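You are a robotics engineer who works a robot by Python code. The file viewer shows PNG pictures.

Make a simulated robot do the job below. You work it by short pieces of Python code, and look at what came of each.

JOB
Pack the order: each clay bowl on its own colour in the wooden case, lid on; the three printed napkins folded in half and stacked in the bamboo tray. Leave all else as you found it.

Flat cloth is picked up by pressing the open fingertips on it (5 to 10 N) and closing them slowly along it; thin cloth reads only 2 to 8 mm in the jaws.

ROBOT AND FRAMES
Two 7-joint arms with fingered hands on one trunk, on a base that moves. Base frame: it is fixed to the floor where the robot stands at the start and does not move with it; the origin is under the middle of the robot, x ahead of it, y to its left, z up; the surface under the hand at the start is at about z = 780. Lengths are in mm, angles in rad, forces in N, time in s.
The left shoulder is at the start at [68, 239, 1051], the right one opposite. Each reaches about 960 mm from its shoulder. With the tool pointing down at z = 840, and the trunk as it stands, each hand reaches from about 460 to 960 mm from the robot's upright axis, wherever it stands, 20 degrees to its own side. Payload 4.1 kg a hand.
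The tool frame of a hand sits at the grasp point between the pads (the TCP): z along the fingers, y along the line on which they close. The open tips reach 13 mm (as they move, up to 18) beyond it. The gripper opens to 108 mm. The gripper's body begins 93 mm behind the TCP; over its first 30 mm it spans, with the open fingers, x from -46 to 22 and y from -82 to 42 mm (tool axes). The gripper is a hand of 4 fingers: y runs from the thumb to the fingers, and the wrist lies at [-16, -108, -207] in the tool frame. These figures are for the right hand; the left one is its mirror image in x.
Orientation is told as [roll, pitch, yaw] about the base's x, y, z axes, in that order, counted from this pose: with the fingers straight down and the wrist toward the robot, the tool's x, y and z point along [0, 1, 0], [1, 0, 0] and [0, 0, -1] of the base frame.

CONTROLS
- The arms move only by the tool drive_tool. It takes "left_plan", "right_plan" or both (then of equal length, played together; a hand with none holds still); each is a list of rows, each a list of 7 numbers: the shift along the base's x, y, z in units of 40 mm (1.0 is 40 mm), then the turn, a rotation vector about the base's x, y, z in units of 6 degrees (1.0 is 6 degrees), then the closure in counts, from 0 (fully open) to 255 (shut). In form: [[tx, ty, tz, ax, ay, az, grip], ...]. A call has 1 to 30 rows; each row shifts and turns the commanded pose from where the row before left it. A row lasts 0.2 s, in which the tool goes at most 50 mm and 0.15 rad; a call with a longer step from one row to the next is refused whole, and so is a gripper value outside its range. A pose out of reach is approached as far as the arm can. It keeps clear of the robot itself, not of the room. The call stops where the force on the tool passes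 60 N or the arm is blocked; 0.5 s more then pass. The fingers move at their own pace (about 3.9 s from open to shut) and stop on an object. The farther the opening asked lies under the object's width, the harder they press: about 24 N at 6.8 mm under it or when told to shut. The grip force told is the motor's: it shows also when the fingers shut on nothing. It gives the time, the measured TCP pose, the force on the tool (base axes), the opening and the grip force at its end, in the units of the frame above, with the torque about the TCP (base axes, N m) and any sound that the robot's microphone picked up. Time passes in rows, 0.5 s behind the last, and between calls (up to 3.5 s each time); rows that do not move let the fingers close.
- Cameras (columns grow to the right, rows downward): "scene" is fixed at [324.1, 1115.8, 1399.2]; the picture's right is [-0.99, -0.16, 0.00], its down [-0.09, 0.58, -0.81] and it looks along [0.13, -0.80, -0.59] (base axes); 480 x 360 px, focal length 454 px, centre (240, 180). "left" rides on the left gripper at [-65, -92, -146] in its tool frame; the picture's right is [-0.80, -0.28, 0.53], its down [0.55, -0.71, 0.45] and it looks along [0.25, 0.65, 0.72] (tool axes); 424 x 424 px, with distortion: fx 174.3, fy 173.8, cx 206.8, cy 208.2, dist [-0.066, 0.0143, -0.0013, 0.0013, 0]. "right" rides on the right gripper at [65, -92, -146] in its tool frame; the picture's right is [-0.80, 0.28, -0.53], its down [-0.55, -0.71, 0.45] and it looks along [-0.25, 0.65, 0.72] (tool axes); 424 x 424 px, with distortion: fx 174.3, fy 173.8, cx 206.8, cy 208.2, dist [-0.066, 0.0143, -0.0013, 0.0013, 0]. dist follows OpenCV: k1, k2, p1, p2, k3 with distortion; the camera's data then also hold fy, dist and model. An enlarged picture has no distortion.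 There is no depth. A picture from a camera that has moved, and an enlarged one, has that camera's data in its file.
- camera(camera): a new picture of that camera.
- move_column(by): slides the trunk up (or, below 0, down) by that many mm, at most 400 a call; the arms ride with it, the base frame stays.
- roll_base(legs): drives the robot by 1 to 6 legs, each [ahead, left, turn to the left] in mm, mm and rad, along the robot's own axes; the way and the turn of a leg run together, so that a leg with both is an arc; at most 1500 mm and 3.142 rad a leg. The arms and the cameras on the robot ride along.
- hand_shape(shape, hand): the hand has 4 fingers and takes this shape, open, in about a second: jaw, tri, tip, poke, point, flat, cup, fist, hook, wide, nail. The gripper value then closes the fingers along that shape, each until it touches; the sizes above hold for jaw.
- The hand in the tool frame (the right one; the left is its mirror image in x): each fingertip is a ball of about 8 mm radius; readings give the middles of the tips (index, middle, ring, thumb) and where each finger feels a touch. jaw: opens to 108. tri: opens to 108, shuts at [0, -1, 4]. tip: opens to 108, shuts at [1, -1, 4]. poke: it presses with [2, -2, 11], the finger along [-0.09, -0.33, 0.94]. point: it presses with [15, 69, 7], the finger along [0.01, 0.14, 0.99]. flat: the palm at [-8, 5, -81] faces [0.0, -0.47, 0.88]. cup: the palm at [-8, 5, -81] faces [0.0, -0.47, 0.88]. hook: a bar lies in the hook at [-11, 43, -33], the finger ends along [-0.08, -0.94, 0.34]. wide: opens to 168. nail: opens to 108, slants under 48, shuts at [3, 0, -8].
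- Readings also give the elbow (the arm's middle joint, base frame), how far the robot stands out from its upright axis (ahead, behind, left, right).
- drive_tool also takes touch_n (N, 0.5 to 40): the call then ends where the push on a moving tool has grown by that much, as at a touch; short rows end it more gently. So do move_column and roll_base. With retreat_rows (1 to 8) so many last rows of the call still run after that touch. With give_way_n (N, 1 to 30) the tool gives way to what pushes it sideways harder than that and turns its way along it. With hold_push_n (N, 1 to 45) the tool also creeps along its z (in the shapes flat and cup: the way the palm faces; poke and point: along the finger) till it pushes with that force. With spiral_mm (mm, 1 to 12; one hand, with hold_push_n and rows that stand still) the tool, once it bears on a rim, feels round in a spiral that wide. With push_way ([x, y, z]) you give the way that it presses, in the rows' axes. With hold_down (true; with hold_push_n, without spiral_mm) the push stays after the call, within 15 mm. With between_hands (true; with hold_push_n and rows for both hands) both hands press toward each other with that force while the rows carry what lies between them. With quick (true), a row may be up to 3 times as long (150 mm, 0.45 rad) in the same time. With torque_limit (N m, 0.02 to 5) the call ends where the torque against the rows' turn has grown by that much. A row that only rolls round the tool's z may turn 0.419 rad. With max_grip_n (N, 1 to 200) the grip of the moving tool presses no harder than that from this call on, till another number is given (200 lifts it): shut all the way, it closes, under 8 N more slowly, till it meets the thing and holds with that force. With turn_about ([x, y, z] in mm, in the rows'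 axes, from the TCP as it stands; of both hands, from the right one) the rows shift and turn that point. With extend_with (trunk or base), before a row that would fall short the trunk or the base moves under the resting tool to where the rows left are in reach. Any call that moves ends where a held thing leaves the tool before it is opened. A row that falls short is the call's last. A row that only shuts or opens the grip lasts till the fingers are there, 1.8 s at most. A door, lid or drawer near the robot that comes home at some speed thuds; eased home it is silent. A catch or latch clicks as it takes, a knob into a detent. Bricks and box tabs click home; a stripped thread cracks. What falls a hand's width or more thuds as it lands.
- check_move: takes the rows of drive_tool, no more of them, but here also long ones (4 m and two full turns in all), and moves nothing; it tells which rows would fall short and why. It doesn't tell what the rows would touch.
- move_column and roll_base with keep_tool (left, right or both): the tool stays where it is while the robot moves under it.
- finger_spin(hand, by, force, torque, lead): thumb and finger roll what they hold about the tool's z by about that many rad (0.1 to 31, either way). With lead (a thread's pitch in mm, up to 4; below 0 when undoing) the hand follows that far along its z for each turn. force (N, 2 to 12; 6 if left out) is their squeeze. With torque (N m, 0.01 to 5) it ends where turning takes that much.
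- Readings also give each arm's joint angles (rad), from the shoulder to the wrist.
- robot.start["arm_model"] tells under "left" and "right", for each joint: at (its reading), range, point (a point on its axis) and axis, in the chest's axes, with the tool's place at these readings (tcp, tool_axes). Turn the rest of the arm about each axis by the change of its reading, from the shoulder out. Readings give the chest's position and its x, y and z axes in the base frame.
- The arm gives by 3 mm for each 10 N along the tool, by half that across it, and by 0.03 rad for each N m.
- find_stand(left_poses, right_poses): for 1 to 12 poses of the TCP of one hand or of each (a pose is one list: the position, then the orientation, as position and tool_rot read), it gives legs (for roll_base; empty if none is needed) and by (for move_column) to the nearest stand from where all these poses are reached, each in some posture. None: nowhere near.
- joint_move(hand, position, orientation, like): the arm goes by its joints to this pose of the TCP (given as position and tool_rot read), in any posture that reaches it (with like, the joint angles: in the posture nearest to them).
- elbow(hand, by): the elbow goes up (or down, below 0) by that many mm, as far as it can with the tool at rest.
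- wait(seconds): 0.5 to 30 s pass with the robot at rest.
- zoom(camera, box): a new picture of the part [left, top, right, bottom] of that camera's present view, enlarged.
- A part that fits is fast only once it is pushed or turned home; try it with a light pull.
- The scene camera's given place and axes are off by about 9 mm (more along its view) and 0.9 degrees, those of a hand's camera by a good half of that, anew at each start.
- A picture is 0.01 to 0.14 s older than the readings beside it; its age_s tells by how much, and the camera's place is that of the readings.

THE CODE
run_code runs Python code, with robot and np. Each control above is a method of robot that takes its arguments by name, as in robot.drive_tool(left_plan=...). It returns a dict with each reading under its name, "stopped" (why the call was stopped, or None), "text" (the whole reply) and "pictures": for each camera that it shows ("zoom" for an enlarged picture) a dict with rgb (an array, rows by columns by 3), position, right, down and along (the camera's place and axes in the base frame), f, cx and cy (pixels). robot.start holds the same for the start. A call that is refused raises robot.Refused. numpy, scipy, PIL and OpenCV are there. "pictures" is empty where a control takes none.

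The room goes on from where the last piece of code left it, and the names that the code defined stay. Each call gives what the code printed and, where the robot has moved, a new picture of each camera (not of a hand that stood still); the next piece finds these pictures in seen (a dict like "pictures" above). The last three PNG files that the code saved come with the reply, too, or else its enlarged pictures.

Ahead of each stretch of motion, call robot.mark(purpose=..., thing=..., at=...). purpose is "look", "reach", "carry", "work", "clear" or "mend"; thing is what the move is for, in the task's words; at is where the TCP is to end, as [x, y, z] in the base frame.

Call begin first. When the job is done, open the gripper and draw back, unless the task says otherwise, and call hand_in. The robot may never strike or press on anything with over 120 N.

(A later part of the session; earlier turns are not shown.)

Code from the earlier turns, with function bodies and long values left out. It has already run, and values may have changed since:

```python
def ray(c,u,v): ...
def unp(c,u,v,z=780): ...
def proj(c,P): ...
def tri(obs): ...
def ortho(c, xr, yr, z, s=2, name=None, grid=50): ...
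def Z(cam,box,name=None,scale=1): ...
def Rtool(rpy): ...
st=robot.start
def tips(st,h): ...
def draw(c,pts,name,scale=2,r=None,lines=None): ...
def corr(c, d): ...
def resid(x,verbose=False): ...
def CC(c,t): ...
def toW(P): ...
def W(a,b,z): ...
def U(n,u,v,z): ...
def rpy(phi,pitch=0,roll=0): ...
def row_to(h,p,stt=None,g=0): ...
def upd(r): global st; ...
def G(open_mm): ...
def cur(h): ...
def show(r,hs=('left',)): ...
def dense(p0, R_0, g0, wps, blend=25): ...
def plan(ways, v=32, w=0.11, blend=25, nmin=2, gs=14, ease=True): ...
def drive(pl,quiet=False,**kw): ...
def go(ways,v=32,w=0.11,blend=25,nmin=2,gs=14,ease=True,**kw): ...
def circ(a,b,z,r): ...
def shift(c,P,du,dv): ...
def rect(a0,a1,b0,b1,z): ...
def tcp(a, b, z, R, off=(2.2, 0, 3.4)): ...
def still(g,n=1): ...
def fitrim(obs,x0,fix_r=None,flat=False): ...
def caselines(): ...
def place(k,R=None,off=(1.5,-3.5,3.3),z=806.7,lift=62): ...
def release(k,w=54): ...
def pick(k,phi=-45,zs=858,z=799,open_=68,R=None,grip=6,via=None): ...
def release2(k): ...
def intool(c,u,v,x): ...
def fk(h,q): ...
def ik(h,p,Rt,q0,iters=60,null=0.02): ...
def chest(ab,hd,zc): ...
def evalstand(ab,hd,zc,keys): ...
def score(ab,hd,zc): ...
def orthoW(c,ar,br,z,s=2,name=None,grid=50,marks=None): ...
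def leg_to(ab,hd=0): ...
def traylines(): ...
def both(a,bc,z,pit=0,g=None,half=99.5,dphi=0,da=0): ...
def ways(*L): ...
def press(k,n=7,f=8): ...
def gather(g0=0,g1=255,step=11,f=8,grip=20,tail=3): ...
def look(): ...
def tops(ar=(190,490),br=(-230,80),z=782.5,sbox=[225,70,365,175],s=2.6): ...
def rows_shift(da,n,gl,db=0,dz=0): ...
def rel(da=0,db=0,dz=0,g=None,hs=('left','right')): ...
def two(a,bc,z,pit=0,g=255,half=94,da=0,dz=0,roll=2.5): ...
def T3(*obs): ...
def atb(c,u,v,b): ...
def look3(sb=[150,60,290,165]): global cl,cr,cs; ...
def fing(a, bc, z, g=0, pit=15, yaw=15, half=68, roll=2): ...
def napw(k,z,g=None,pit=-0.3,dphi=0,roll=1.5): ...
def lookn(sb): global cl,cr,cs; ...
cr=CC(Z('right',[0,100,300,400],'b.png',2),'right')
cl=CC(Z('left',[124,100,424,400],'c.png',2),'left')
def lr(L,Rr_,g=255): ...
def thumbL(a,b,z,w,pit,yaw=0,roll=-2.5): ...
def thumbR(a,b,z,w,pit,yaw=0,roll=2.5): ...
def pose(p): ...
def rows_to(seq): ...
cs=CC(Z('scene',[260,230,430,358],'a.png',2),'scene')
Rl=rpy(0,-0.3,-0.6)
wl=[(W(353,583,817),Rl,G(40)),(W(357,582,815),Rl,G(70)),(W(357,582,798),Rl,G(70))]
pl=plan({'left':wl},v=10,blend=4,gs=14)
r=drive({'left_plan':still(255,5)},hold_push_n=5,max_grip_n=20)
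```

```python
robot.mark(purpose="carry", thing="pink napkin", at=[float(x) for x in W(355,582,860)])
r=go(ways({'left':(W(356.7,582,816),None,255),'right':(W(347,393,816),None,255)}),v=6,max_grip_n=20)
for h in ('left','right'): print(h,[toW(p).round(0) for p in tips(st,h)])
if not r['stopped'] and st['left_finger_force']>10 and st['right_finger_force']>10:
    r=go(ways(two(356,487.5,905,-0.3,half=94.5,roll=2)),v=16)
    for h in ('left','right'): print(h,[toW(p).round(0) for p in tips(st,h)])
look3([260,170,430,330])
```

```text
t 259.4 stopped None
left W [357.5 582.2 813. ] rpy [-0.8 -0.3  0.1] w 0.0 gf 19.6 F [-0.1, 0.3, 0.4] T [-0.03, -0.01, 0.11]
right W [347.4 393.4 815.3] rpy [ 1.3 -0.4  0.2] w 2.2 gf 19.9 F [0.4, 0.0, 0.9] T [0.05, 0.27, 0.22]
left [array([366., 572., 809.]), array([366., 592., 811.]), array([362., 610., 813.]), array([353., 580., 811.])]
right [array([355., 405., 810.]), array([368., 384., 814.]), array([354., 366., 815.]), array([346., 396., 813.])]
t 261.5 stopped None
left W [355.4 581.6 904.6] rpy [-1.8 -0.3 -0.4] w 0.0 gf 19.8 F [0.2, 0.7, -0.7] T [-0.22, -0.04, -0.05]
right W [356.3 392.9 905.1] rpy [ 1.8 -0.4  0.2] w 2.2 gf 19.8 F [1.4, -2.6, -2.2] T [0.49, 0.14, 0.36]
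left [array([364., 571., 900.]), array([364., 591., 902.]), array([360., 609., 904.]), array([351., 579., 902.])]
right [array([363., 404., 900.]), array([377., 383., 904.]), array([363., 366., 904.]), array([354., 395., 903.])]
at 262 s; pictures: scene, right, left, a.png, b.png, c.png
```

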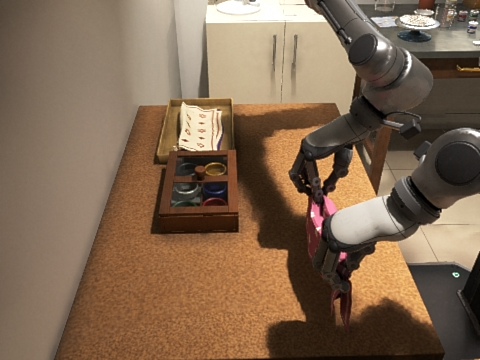

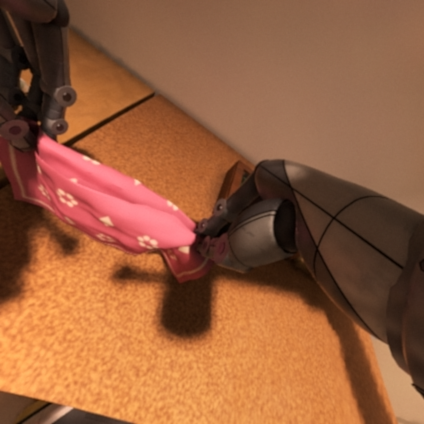

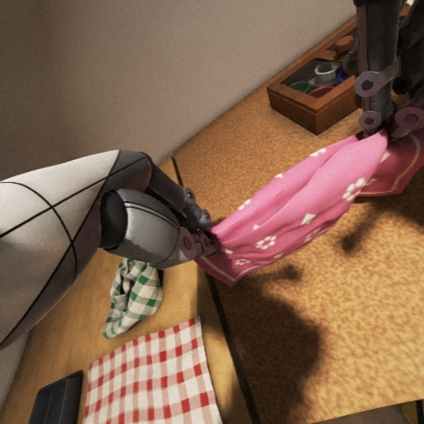

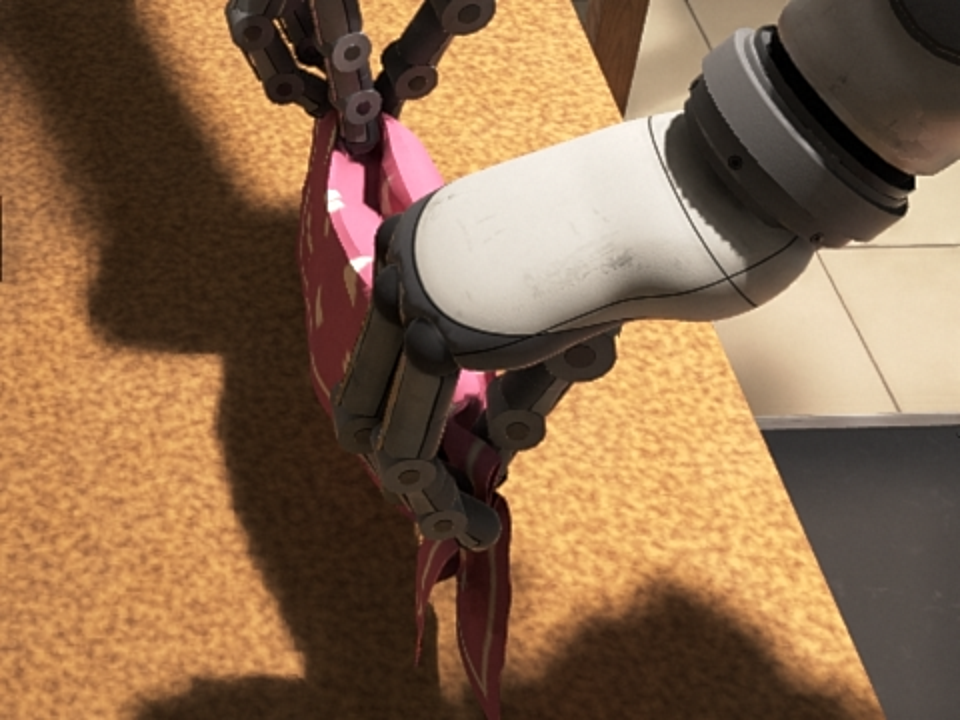

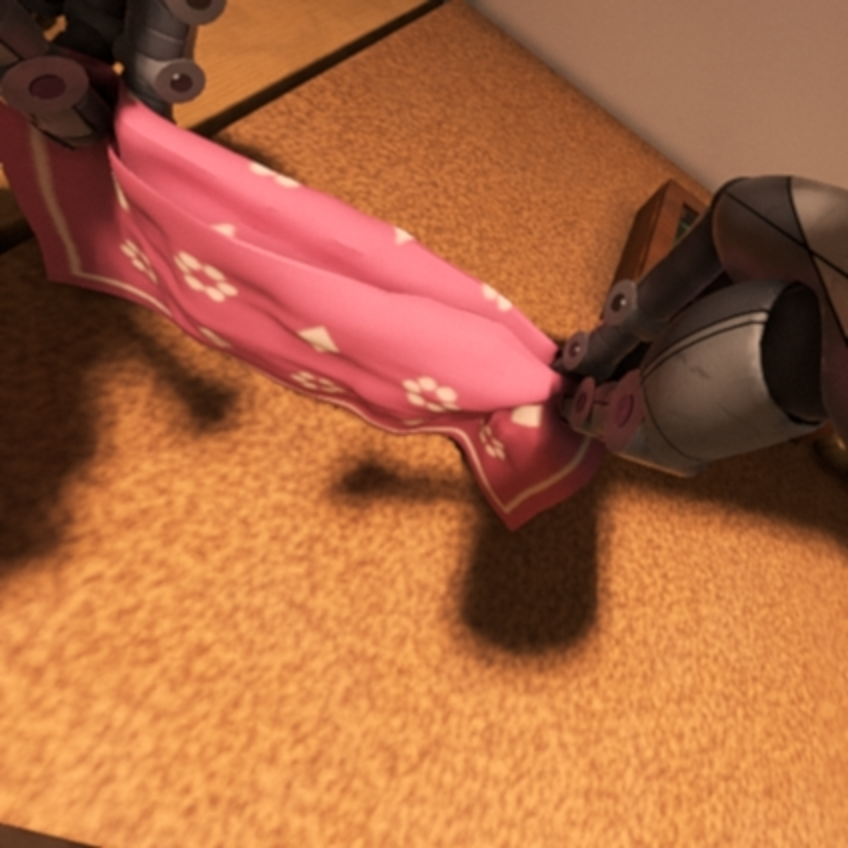

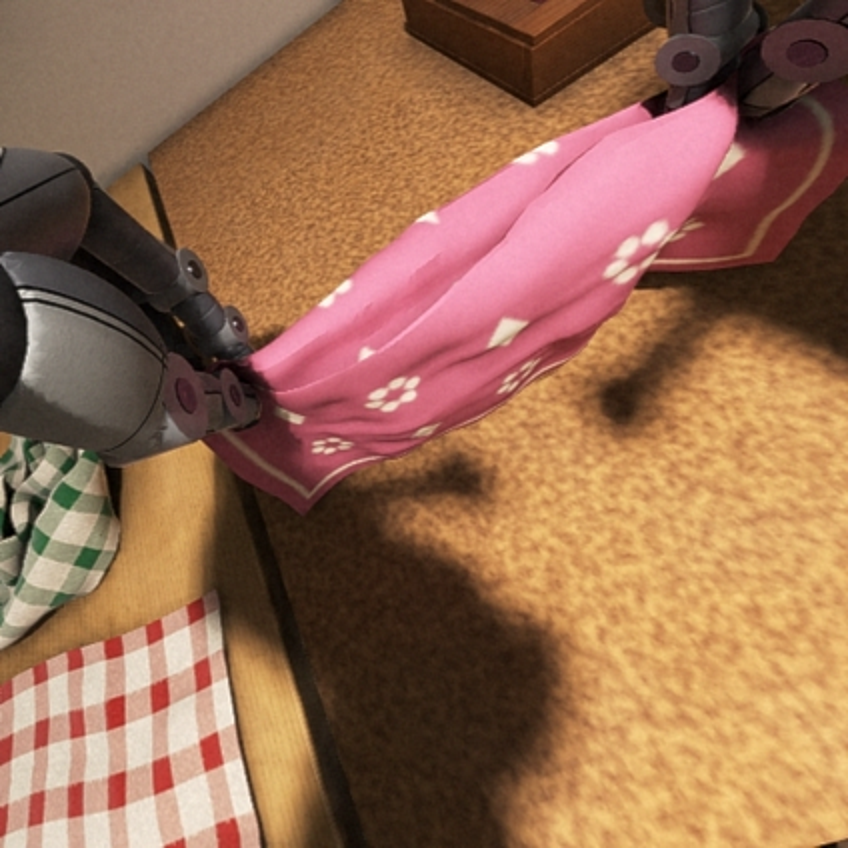

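```python
print('nearL',T3((cr,48,279),(cl,305,514)))
print('nearR',T3((cr,514,531),(cl,773,262)))
print('farL',atb(cs,416,668,605),atb(cs,416,668,615))
print('near mid flower r1',T3((cr,316,381),(cl,521,376)))
print('r2 diamond mid',T3((cr,318,339),(cl,508,332)))
print('r2 flower R',T3((cr,430,394),(cl,638,251)),'r2 flower L',T3((cr,204,277),(cl,393,394)))
print('r4 diamond',T3((cr,403,237),(cl,428,218)))
print('r3 diamond L',T3((cr,223,231),(cl,367,353)))
cs2=CC(Z('scene',[290,185,380,335],'a.png',2),'scene')
cs3=CC(Z('scene',[155,92,245,160],'b.png',2),'scene')
```

```text
nearL (array([337. , 605.3, 796.8]), array([0.7, 0.7]))
nearR (array([339.4, 362.3, 783.7]), array([5.7, 5.7]))
farL [371.2 605.  832.5] [374.7 615.  845.7]
near mid flower r1 (array([333.9, 486.2, 845. ]), array([1.9, 1.9]))
r2 diamond mid (array([333.7, 488. , 886.2]), array([1.1, 1.1]))
r2 flower R (array([334. , 446.5, 891. ]), array([0.8, 0.8])) r2 flower L (array([336.9, 529.9, 878.9]), array([0.9, 0.9]))
r4 diamond (array([377.3, 485.9, 903.1]), array([0.8, 0.8]))
r3 diamond L (array([346.2, 529.4, 896.9]), array([0.5, 0.5]))
at 263 s; pictures: a.png, b.png
```

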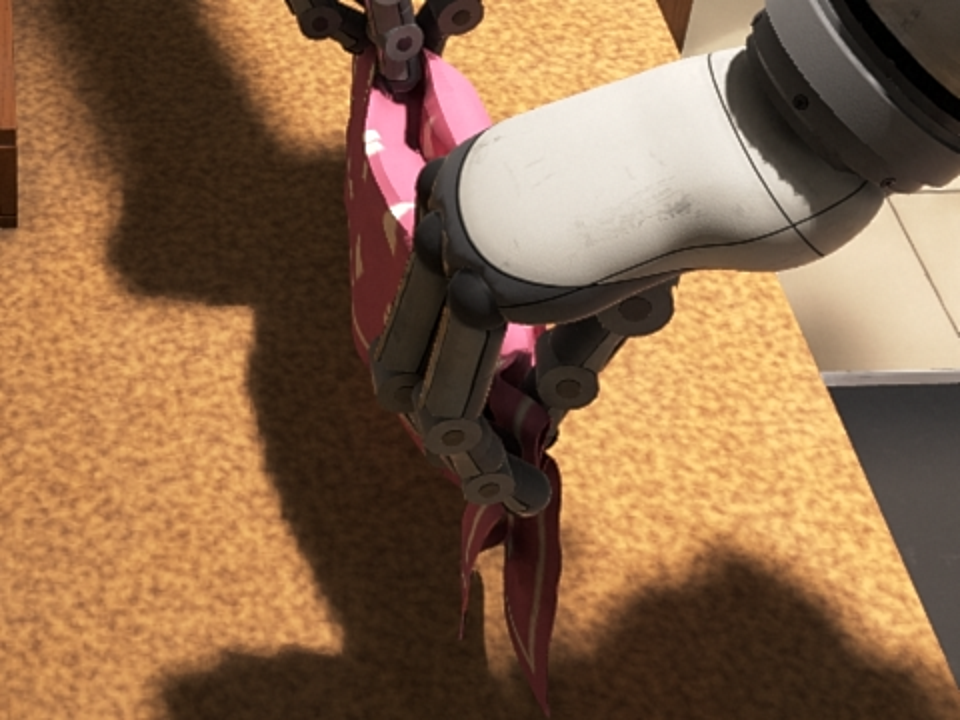

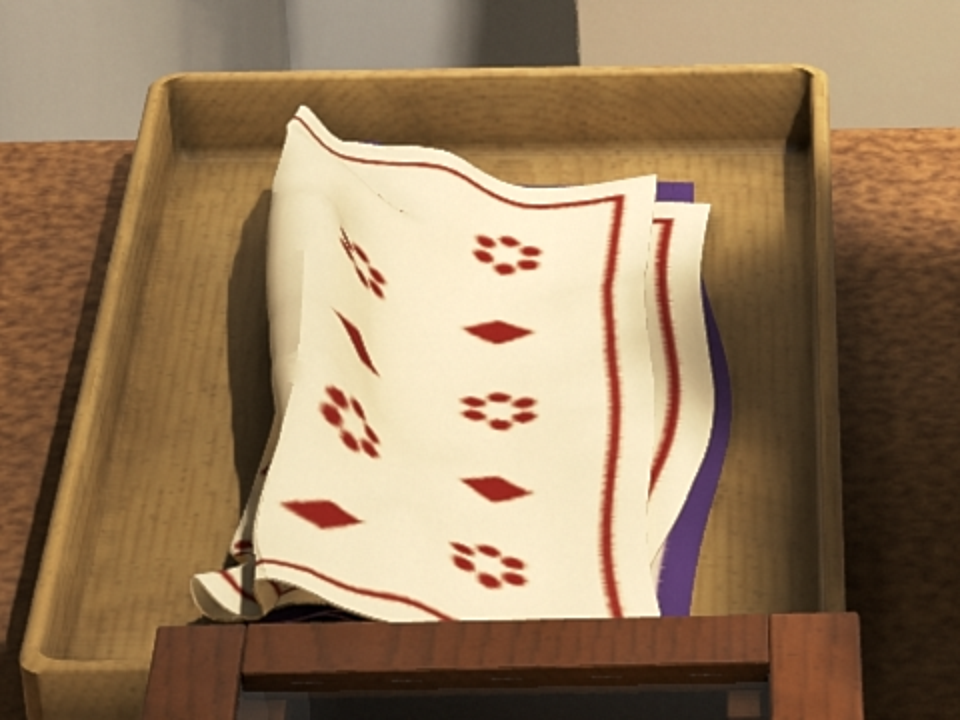

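```python
bc=-47
carry=[two(400,370,972,-4,half=94.5,roll=2.2),two(590,20,988,-13,half=94.5,roll=2.2),two(688,bc,955,-18,half=94.5,roll=2.2),two(688,bc,925,-18,half=94.5,roll=2.2)]
lay=[two(688,bc,905,-18,half=94.5),two(615,bc,905,-25,half=94),two(608,bc,875,-30,half=93.5,da=15),two(578,bc,825,-35,half=93.5,da=12)]
print(robot.check_move(**rows_to(carry+lay))['text'].split('fingertips')[0])
pl=plan(ways(*carry),v=36,w=0.1,blend=80)
print(len(pl['left_plan']),robot.check_move(**pl)['text'].split('fingertips')[0])
```

```text
every row is in reach
left 
21 every row is in reach
left
at 263 s; pictures: scene
```

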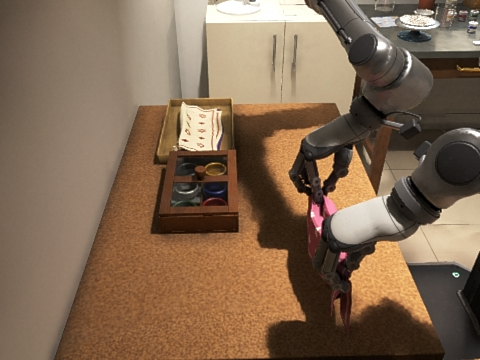

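```python
robot.mark(purpose="carry", thing="pink napkin", at=[float(x) for x in W(688,bc+94.5,925)])
r=drive(pl)
print(st['left_joint angles'],st['right_joint angles'],toW(st['left_elbow']).round(),toW(st['right_elbow']).round())
look3([140,60,270,158])
```

```text
t 268.5 stopped None
left W [688.2  48.1 925.2] rpy [ -2.3 -18.    0.2] w 0.0 gf 19.9 F [1.0, -0.1, 0.1] T [0.04, 0.13, 0.09]
right W [ 687.8 -141.4  924.6] rpy [  2.4 -18.   -0.2] w 1.3 gf 20.0 F [-0.9, -1.8, 0.5] T [0.29, 0.02, 0.44]
[1.278, -0.037, -1.171, 0.782, 0.239, -1.026, 1.377] [1.356, 1.061, -1.614, 1.148, -2.035, 0.358, -2.276] [ 286.  324. 1093.] [ 237. -274. 1235.]
at 269 s; pictures: scene, right, left, a.png, b.png, c.png
```

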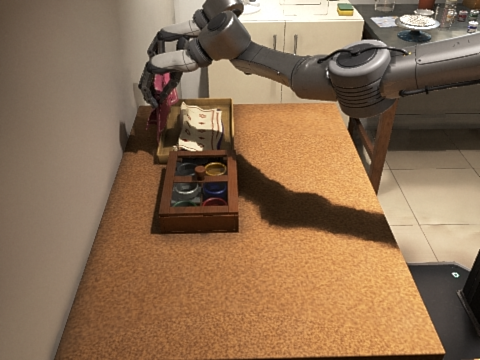

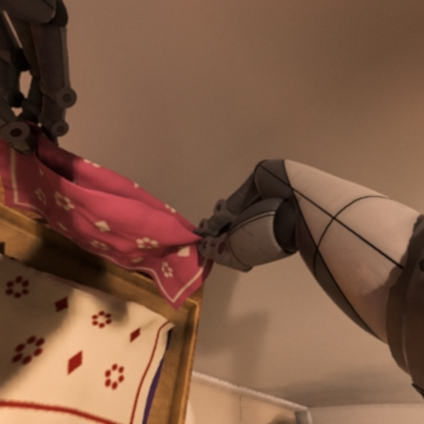

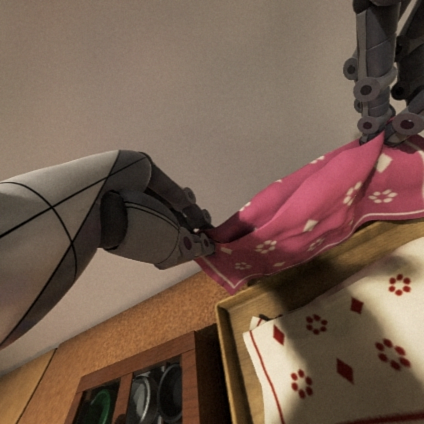

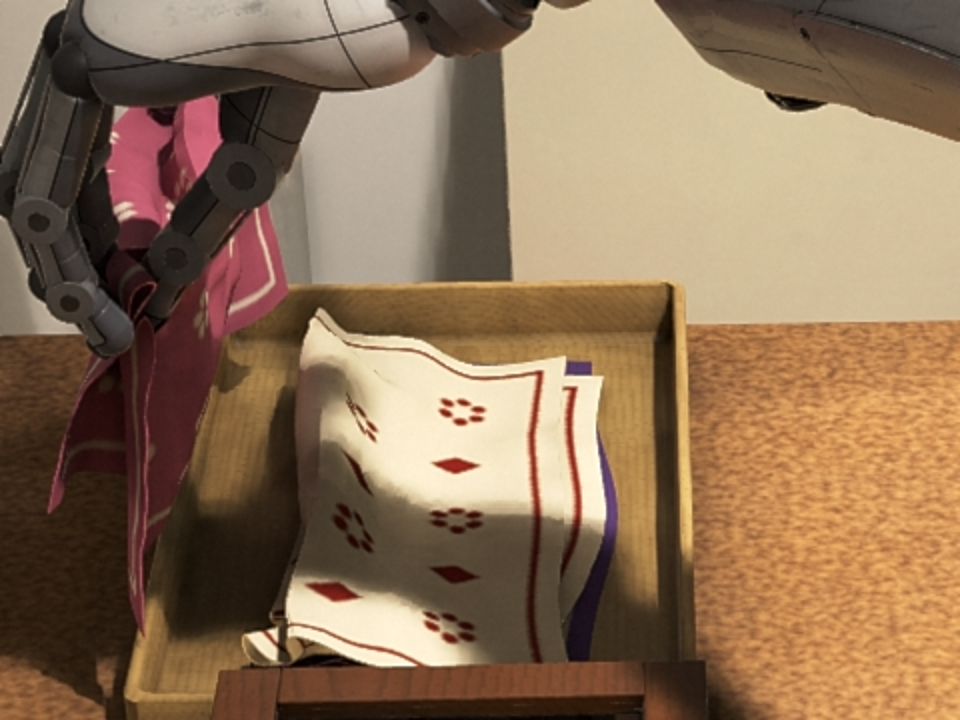

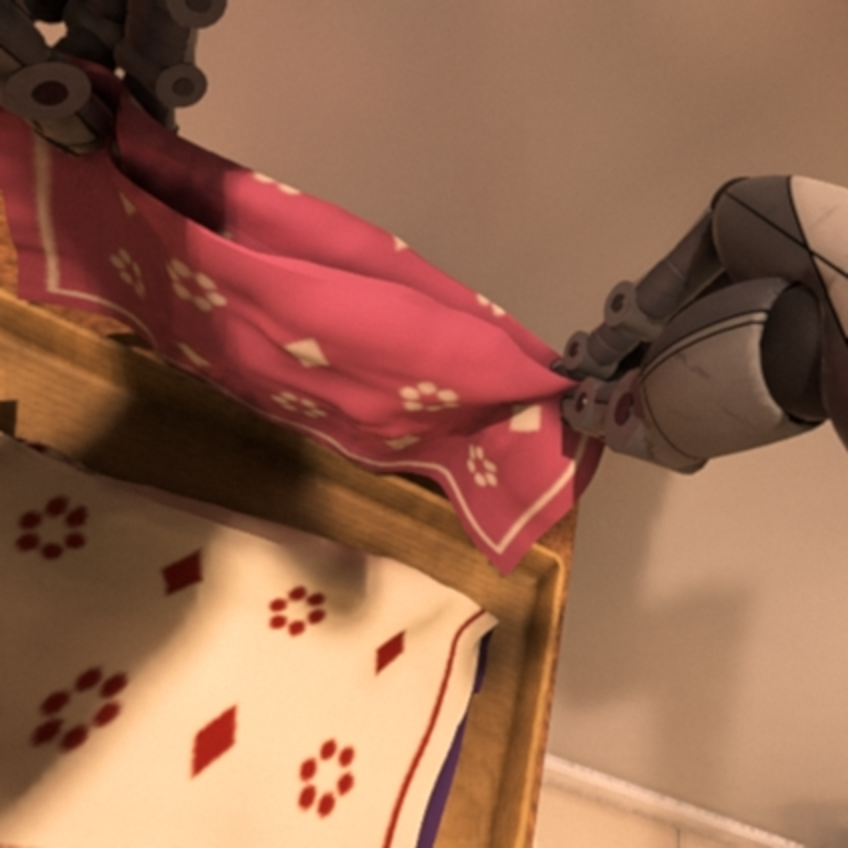

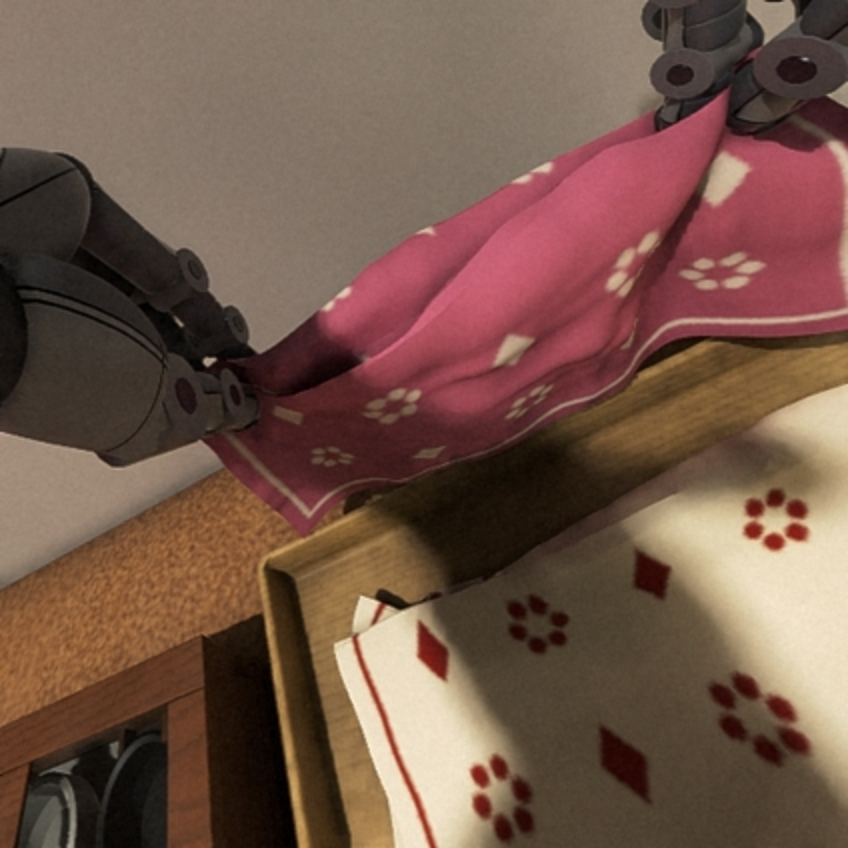

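```python
print('nearL',T3((cr,20,298),(cl,307,538),(cs,144,638)))
print('nearR',T3((cr,508,577),(cs,288,297)), T3((cr,508,577),(cs,282,300)))
print('farL',atb(cs,49,513,72),atb(cs,49,513,80))
print('near mid flower r1',T3((cr,299,404),(cl,529,402)))
print('r1 flower R',T3((cr,482,466),(cl,722,271)))
print('white apexR',T3((cr,497,622),(cs,320,308)))
print('white apexL',T3((cl,361,596),(cs,243,636)))
print('white topL',T3((cl,335,645),(cs,284,633)))
```

```text
nearL (array([693.2,  73.7, 812.8]), array([0.7, 0.6, 0.3]))
nearR (array([ 665.7, -165.2,  822.9]), array([2.1, 2.1])) (array([ 667.7, -166.3,  820.7]), array([1.4, 1.4]))
farL [719.2  72.  860. ] [717.5  80.  864.5]
near mid flower r1 (array([681.9, -46. , 850.4]), array([0.1, 0.1]))
r1 flower R (array([ 690.7, -126.5,  856.5]), array([0.1, 0.1]))
white apexR (array([ 652.2, -169.1,  814.9]), array([0., 0.]))
white apexL (array([662.2,  58.8, 803.9]), array([0.3, 0.3]))
white topL (array([645.6,  73.4, 813.6]), array([0.5, 0.5]))
at 269 s; pictures: none, as the robot has not moved
```

```python
robot.mark(purpose="work", thing="pink napkin", at=[float(x) for x in W(622,bc+94,902)])
r=go(ways(two(686,bc,905,-19,half=94.3),two(620,bc,902,-25,half=94,da=2)),v=13,blend=14)
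look3([140,60,270,158])
```

```text
t 272.1 stopped None
left W [621.7  46.7 902.5] rpy [ -2.4 -25.2   0.1] w 0.0 gf 19.4 F [0.3, 0.1, 0.5] T [-0.09, 0.08, -0.04]
right W [ 618.4 -140.7  902.6] rpy [  3.  -24.9  -0.2] w 1.2 gf 19.8 F [-2.4, -0.2, 1.4] T [0.19, 0.07, 0.11]
at 272 s; pictures: scene, right, left, a.png, b.png, c.png
```

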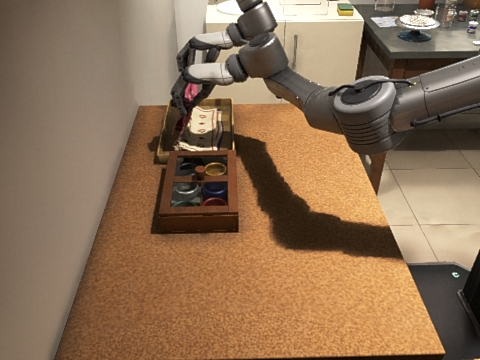

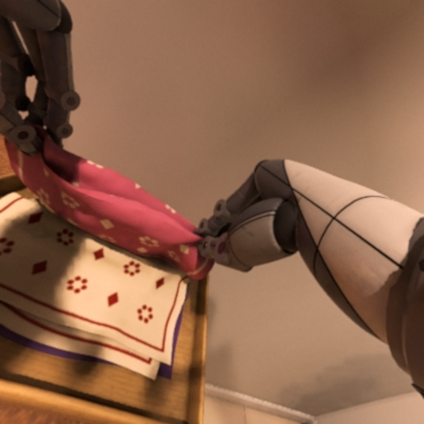

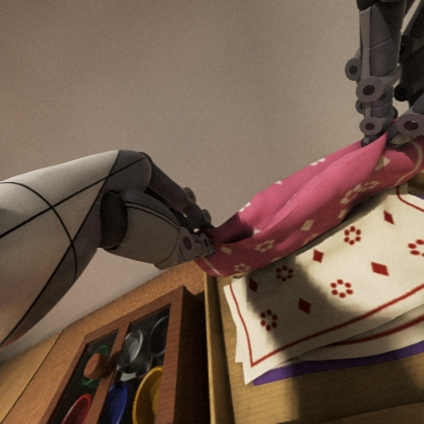

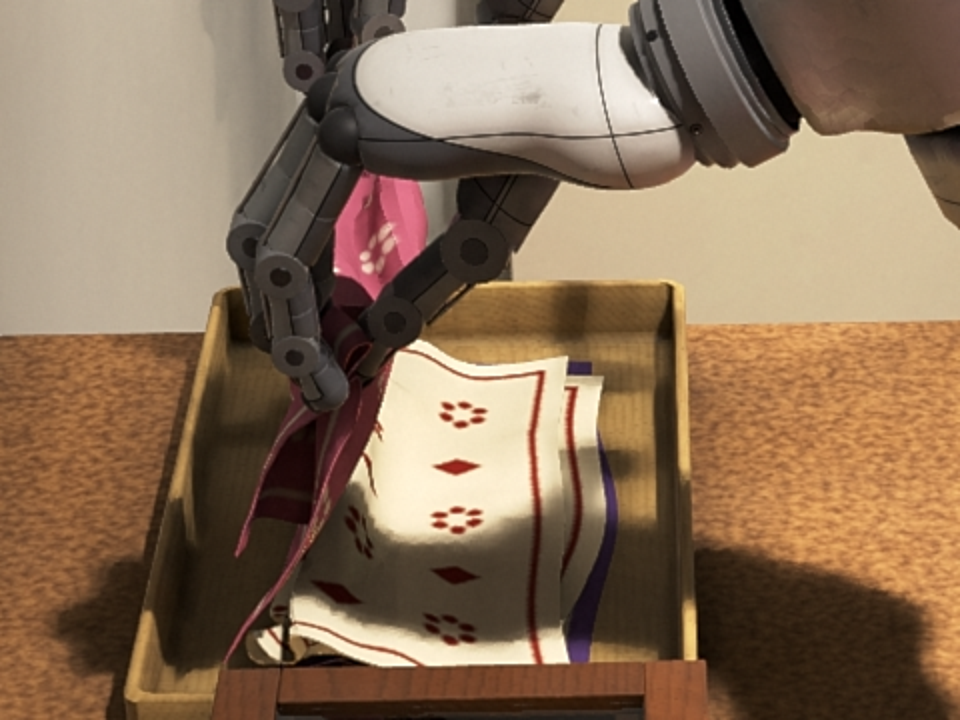

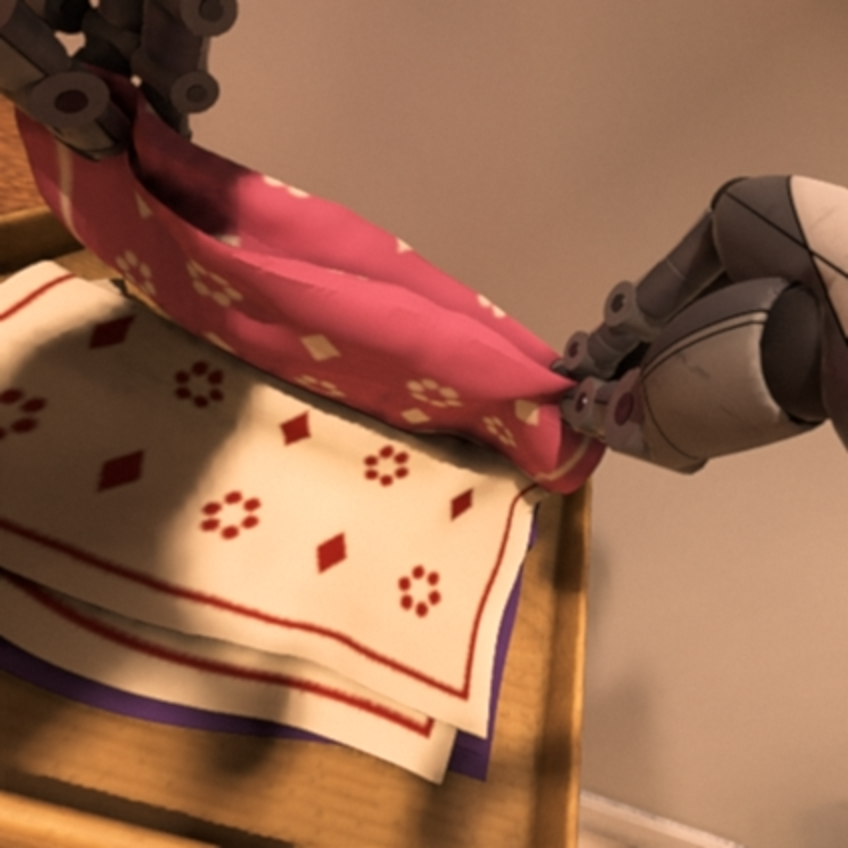

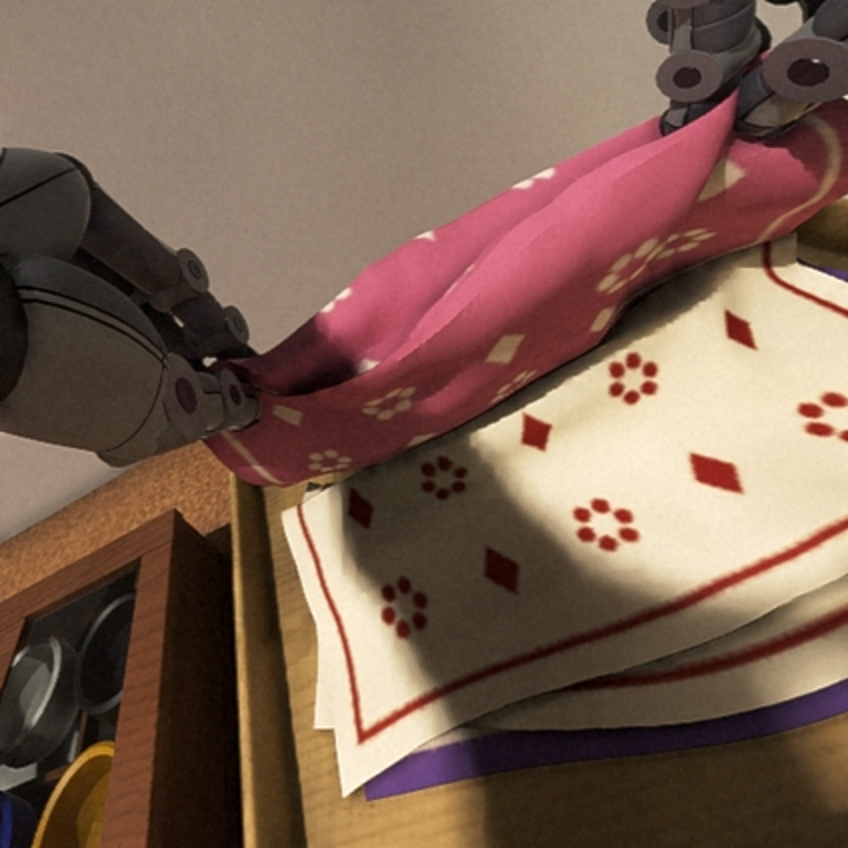

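```python
cs2=CC(Z('scene',[160,105,220,160],'a.png',2),'scene')
for b in (70,76,82): print(b,'bottom',atb(cs,222,672,b),'top',atb(cs,236,556,b))
```

```text
70 bottom [668.7  70.  796.6] top [660.   70.  841.7]
76 bottom [667.8  76.  800.3] top [659.1  76.  845.2]
82 bottom [666.8  82.  804.1] top [658.2  82.  848.7]
at 272 s; pictures: a.png
```

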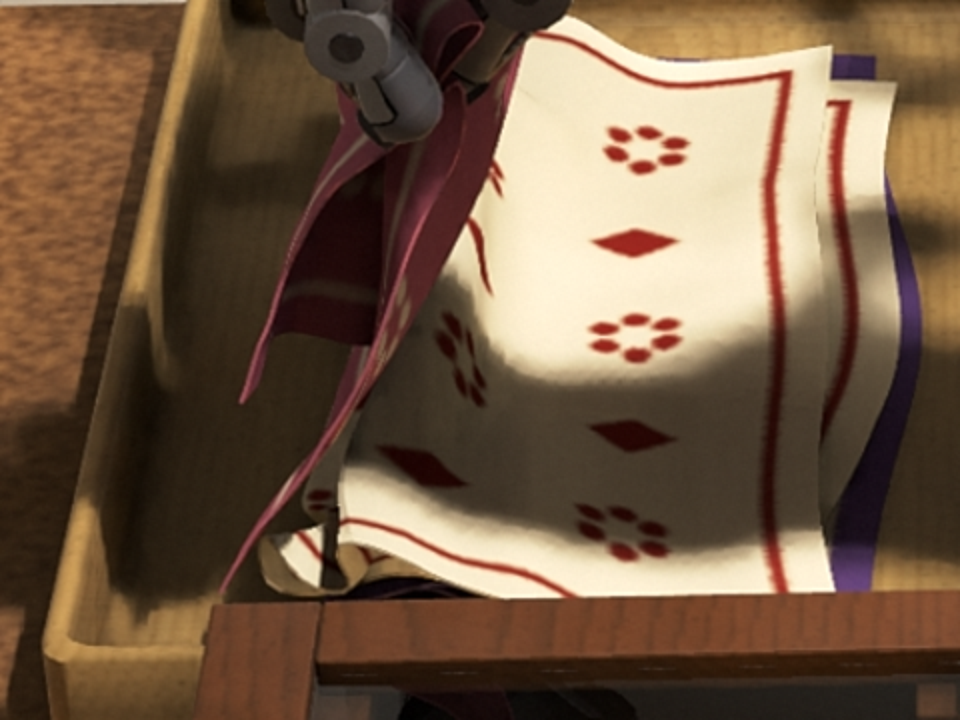

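```python
r=go(ways(two(582,bc,882,-28,half=94,da=-2)),v=12)
look3([140,60,270,158])
cs2=CC(Z('scene',[160,100,230,160],'a.png',2),'scene')
```

```text
t 273.9 stopped None
left W [579.7  47.6 881.2] rpy [ -2.3 -28.   -0.1] w 0.0 gf 20.1 F [0.4, 0.6, -0.3] T [-0.08, 0.02, -0.03]
right W [ 584.2 -141.2  882. ] rpy [  2.4 -28.1  -0. ] w 1.0 gf 19.8 F [0.0, -1.6, 1.3] T [0.29, 0.21, 0.68]
at 274 s; pictures: scene, right, left, b.png, c.png, a.png
```

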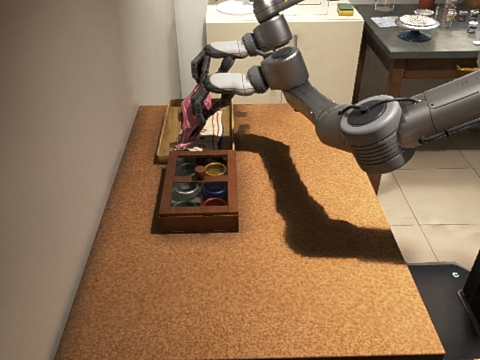

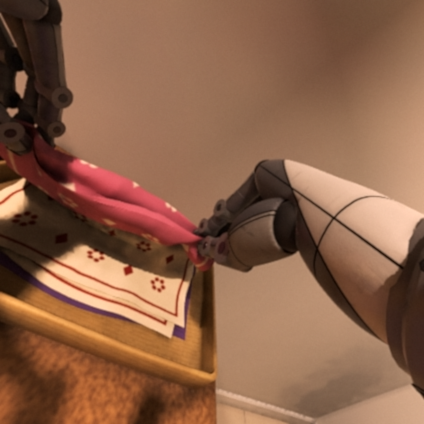

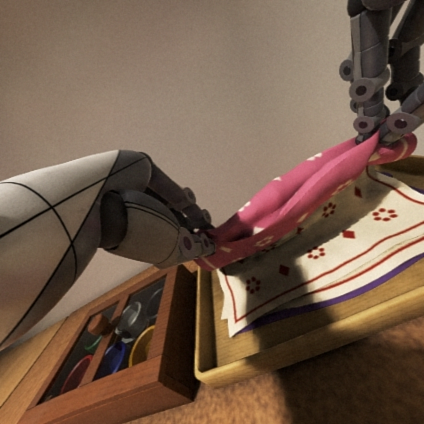

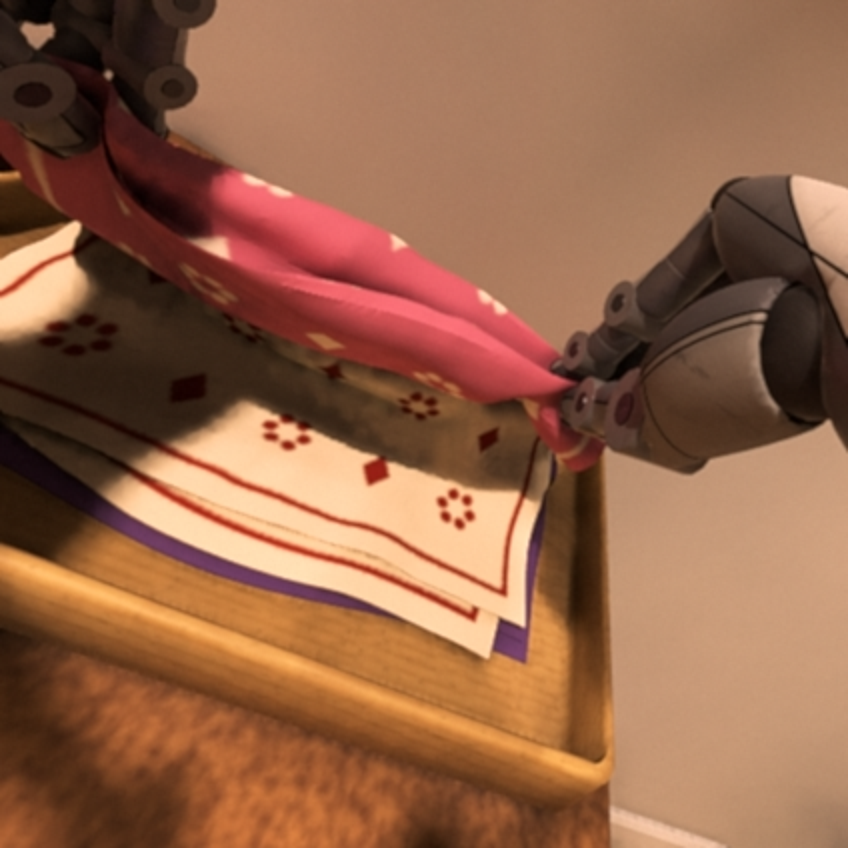

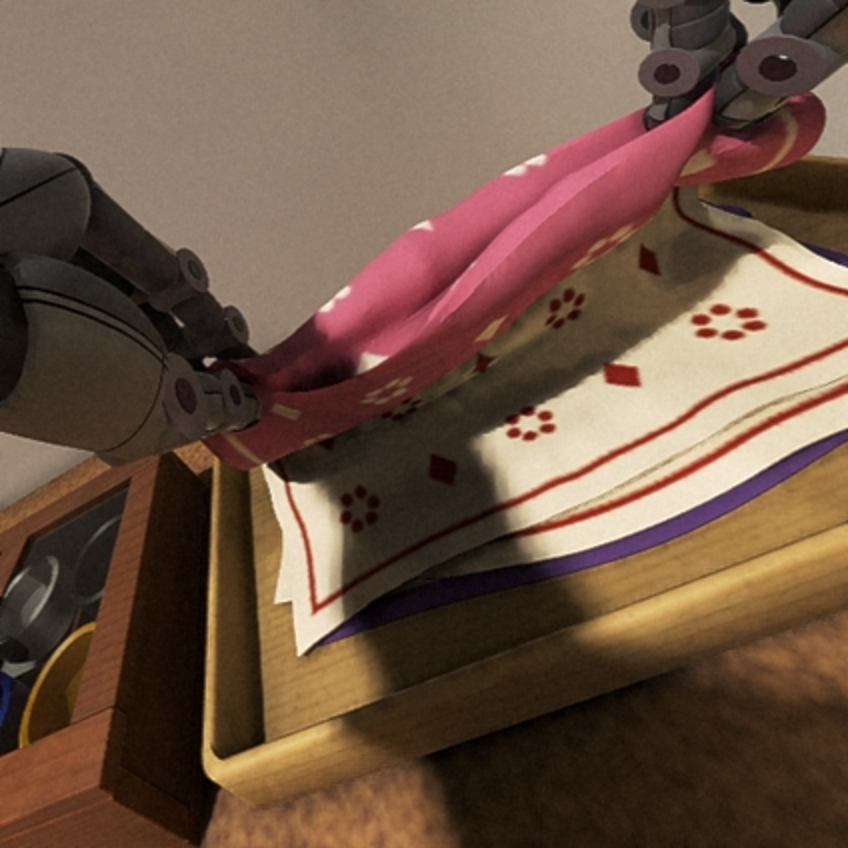

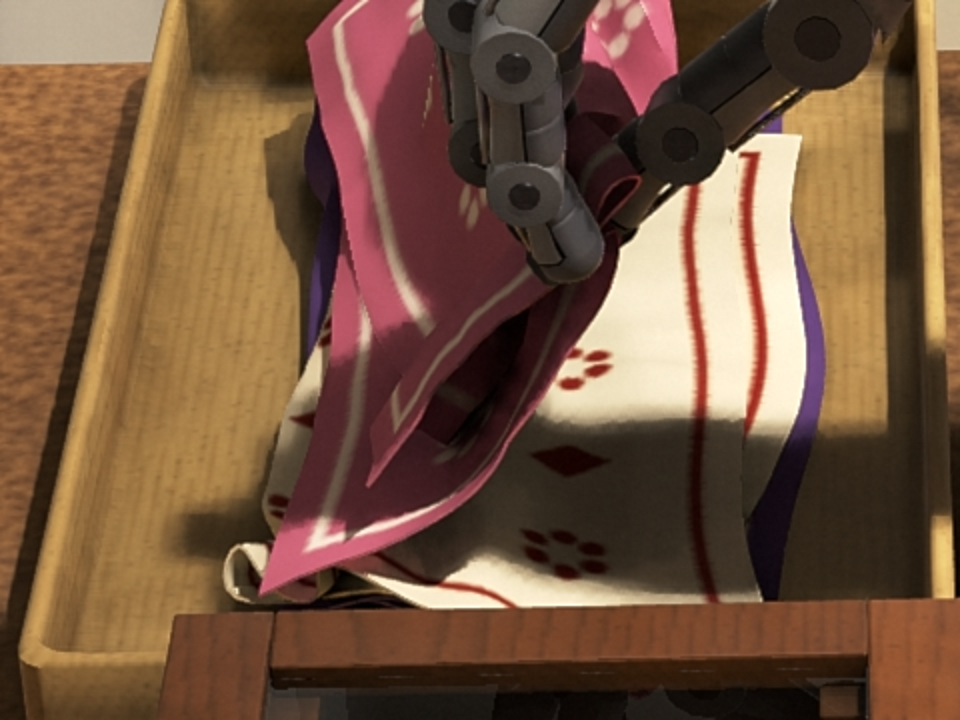

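```python
for b in (70,76): print(b,'bottom',atb(cs2,259,594,b),'top',atb(cs2,368,485,b))
print('white TL',U(cl,298,657,789),'BL',U(cl,274,603,789),'TR',U(cr,526,628,790),'BR',U(cr,489,658,788),'purpR',U(cr,527,662,786))
print('white diamond3 r2',T3((cl,484,363),(cr,333,372)),'flower4 r2',T3((cl,565,309),(cr,419,405)),'d5',T3((cl,649,260),(cr,488,439)))
cs3=CC(Z('scene',[165,75,235,128],'a.png',2),'scene')
for b in (-170,-150): print('pink far right',b,atb(cs2,307,42,b))
```

```text
70 bottom [651.6  70.  802.1] top [627.2  70.  827.9]
76 bottom [650.7  76.  805.8] top [626.5  76.  831.4]
white TL [542.8  78.3 789. ] BL [566.5  86.7 789. ] TR [ 556.7 -173.4  790. ] BR [ 542.1 -160.3  788. ] purpR [ 547.1 -177.9  786. ]
white diamond3 r2 (array([623.5, -45.7, 801.1]), array([0.3, 0.3])) flower4 r2 (array([628.7, -88.8, 802.8]), array([0.6, 0.6])) d5 (array([ 631.9, -129.5,  801.9]), array([0.4, 0.4]))
pink far right -170 [ 660.3 -170.   809.6]
pink far right -150 [ 657.9 -150.   819.4]
at 274 s; pictures: a.png
```

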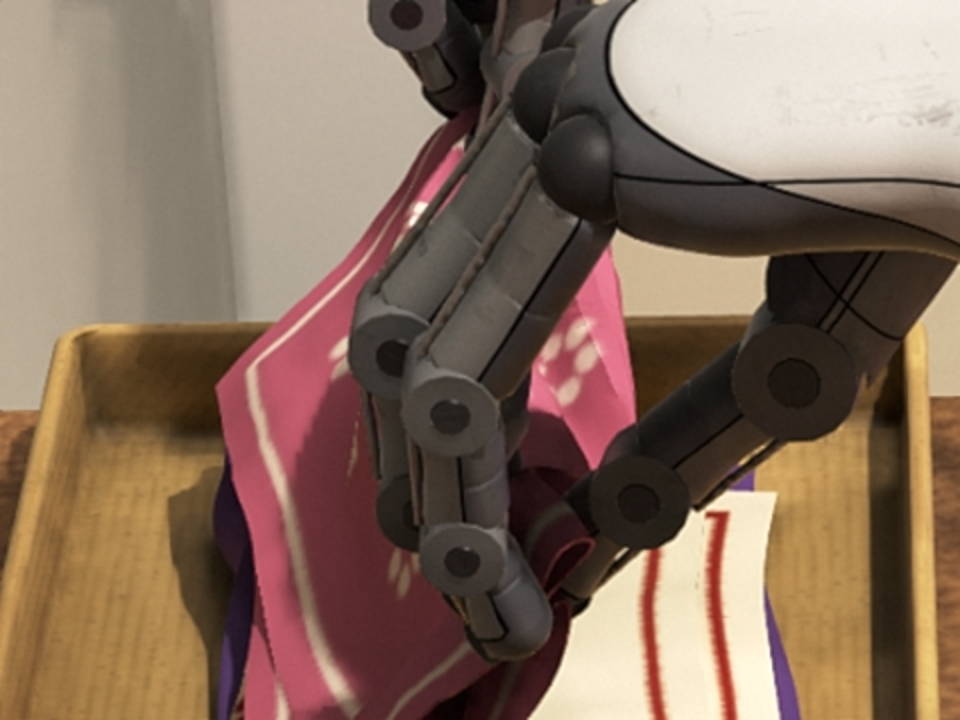

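```python
r=go(ways(lr((596,47,874,-29),(583,-140.5,874,-29)),lr((606,46.5,861,-30),(578,-140.5,861,-30))),v=8,blend=8)
look3([140,60,270,158])
cs2=CC(Z('scene',[160,95,235,160],'a.png',2),'scene')
```

```text
t 275.8 stopped None
left W [606.   45.8 861.6] rpy [ -2.5 -29.6  -0. ] w 0.0 gf 19.5 F [1.0, 1.6, 1.0] T [-0.26, 0.23, -0.13]
right W [ 577.7 -140.2  860.5] rpy [  2.5 -29.9   0.2] w 1.0 gf 20.1 F [1.1, 0.1, 3.2] T [-0.13, 0.47, 0.47]
at 276 s; pictures: scene, right, left, b.png, c.png, a.png
```

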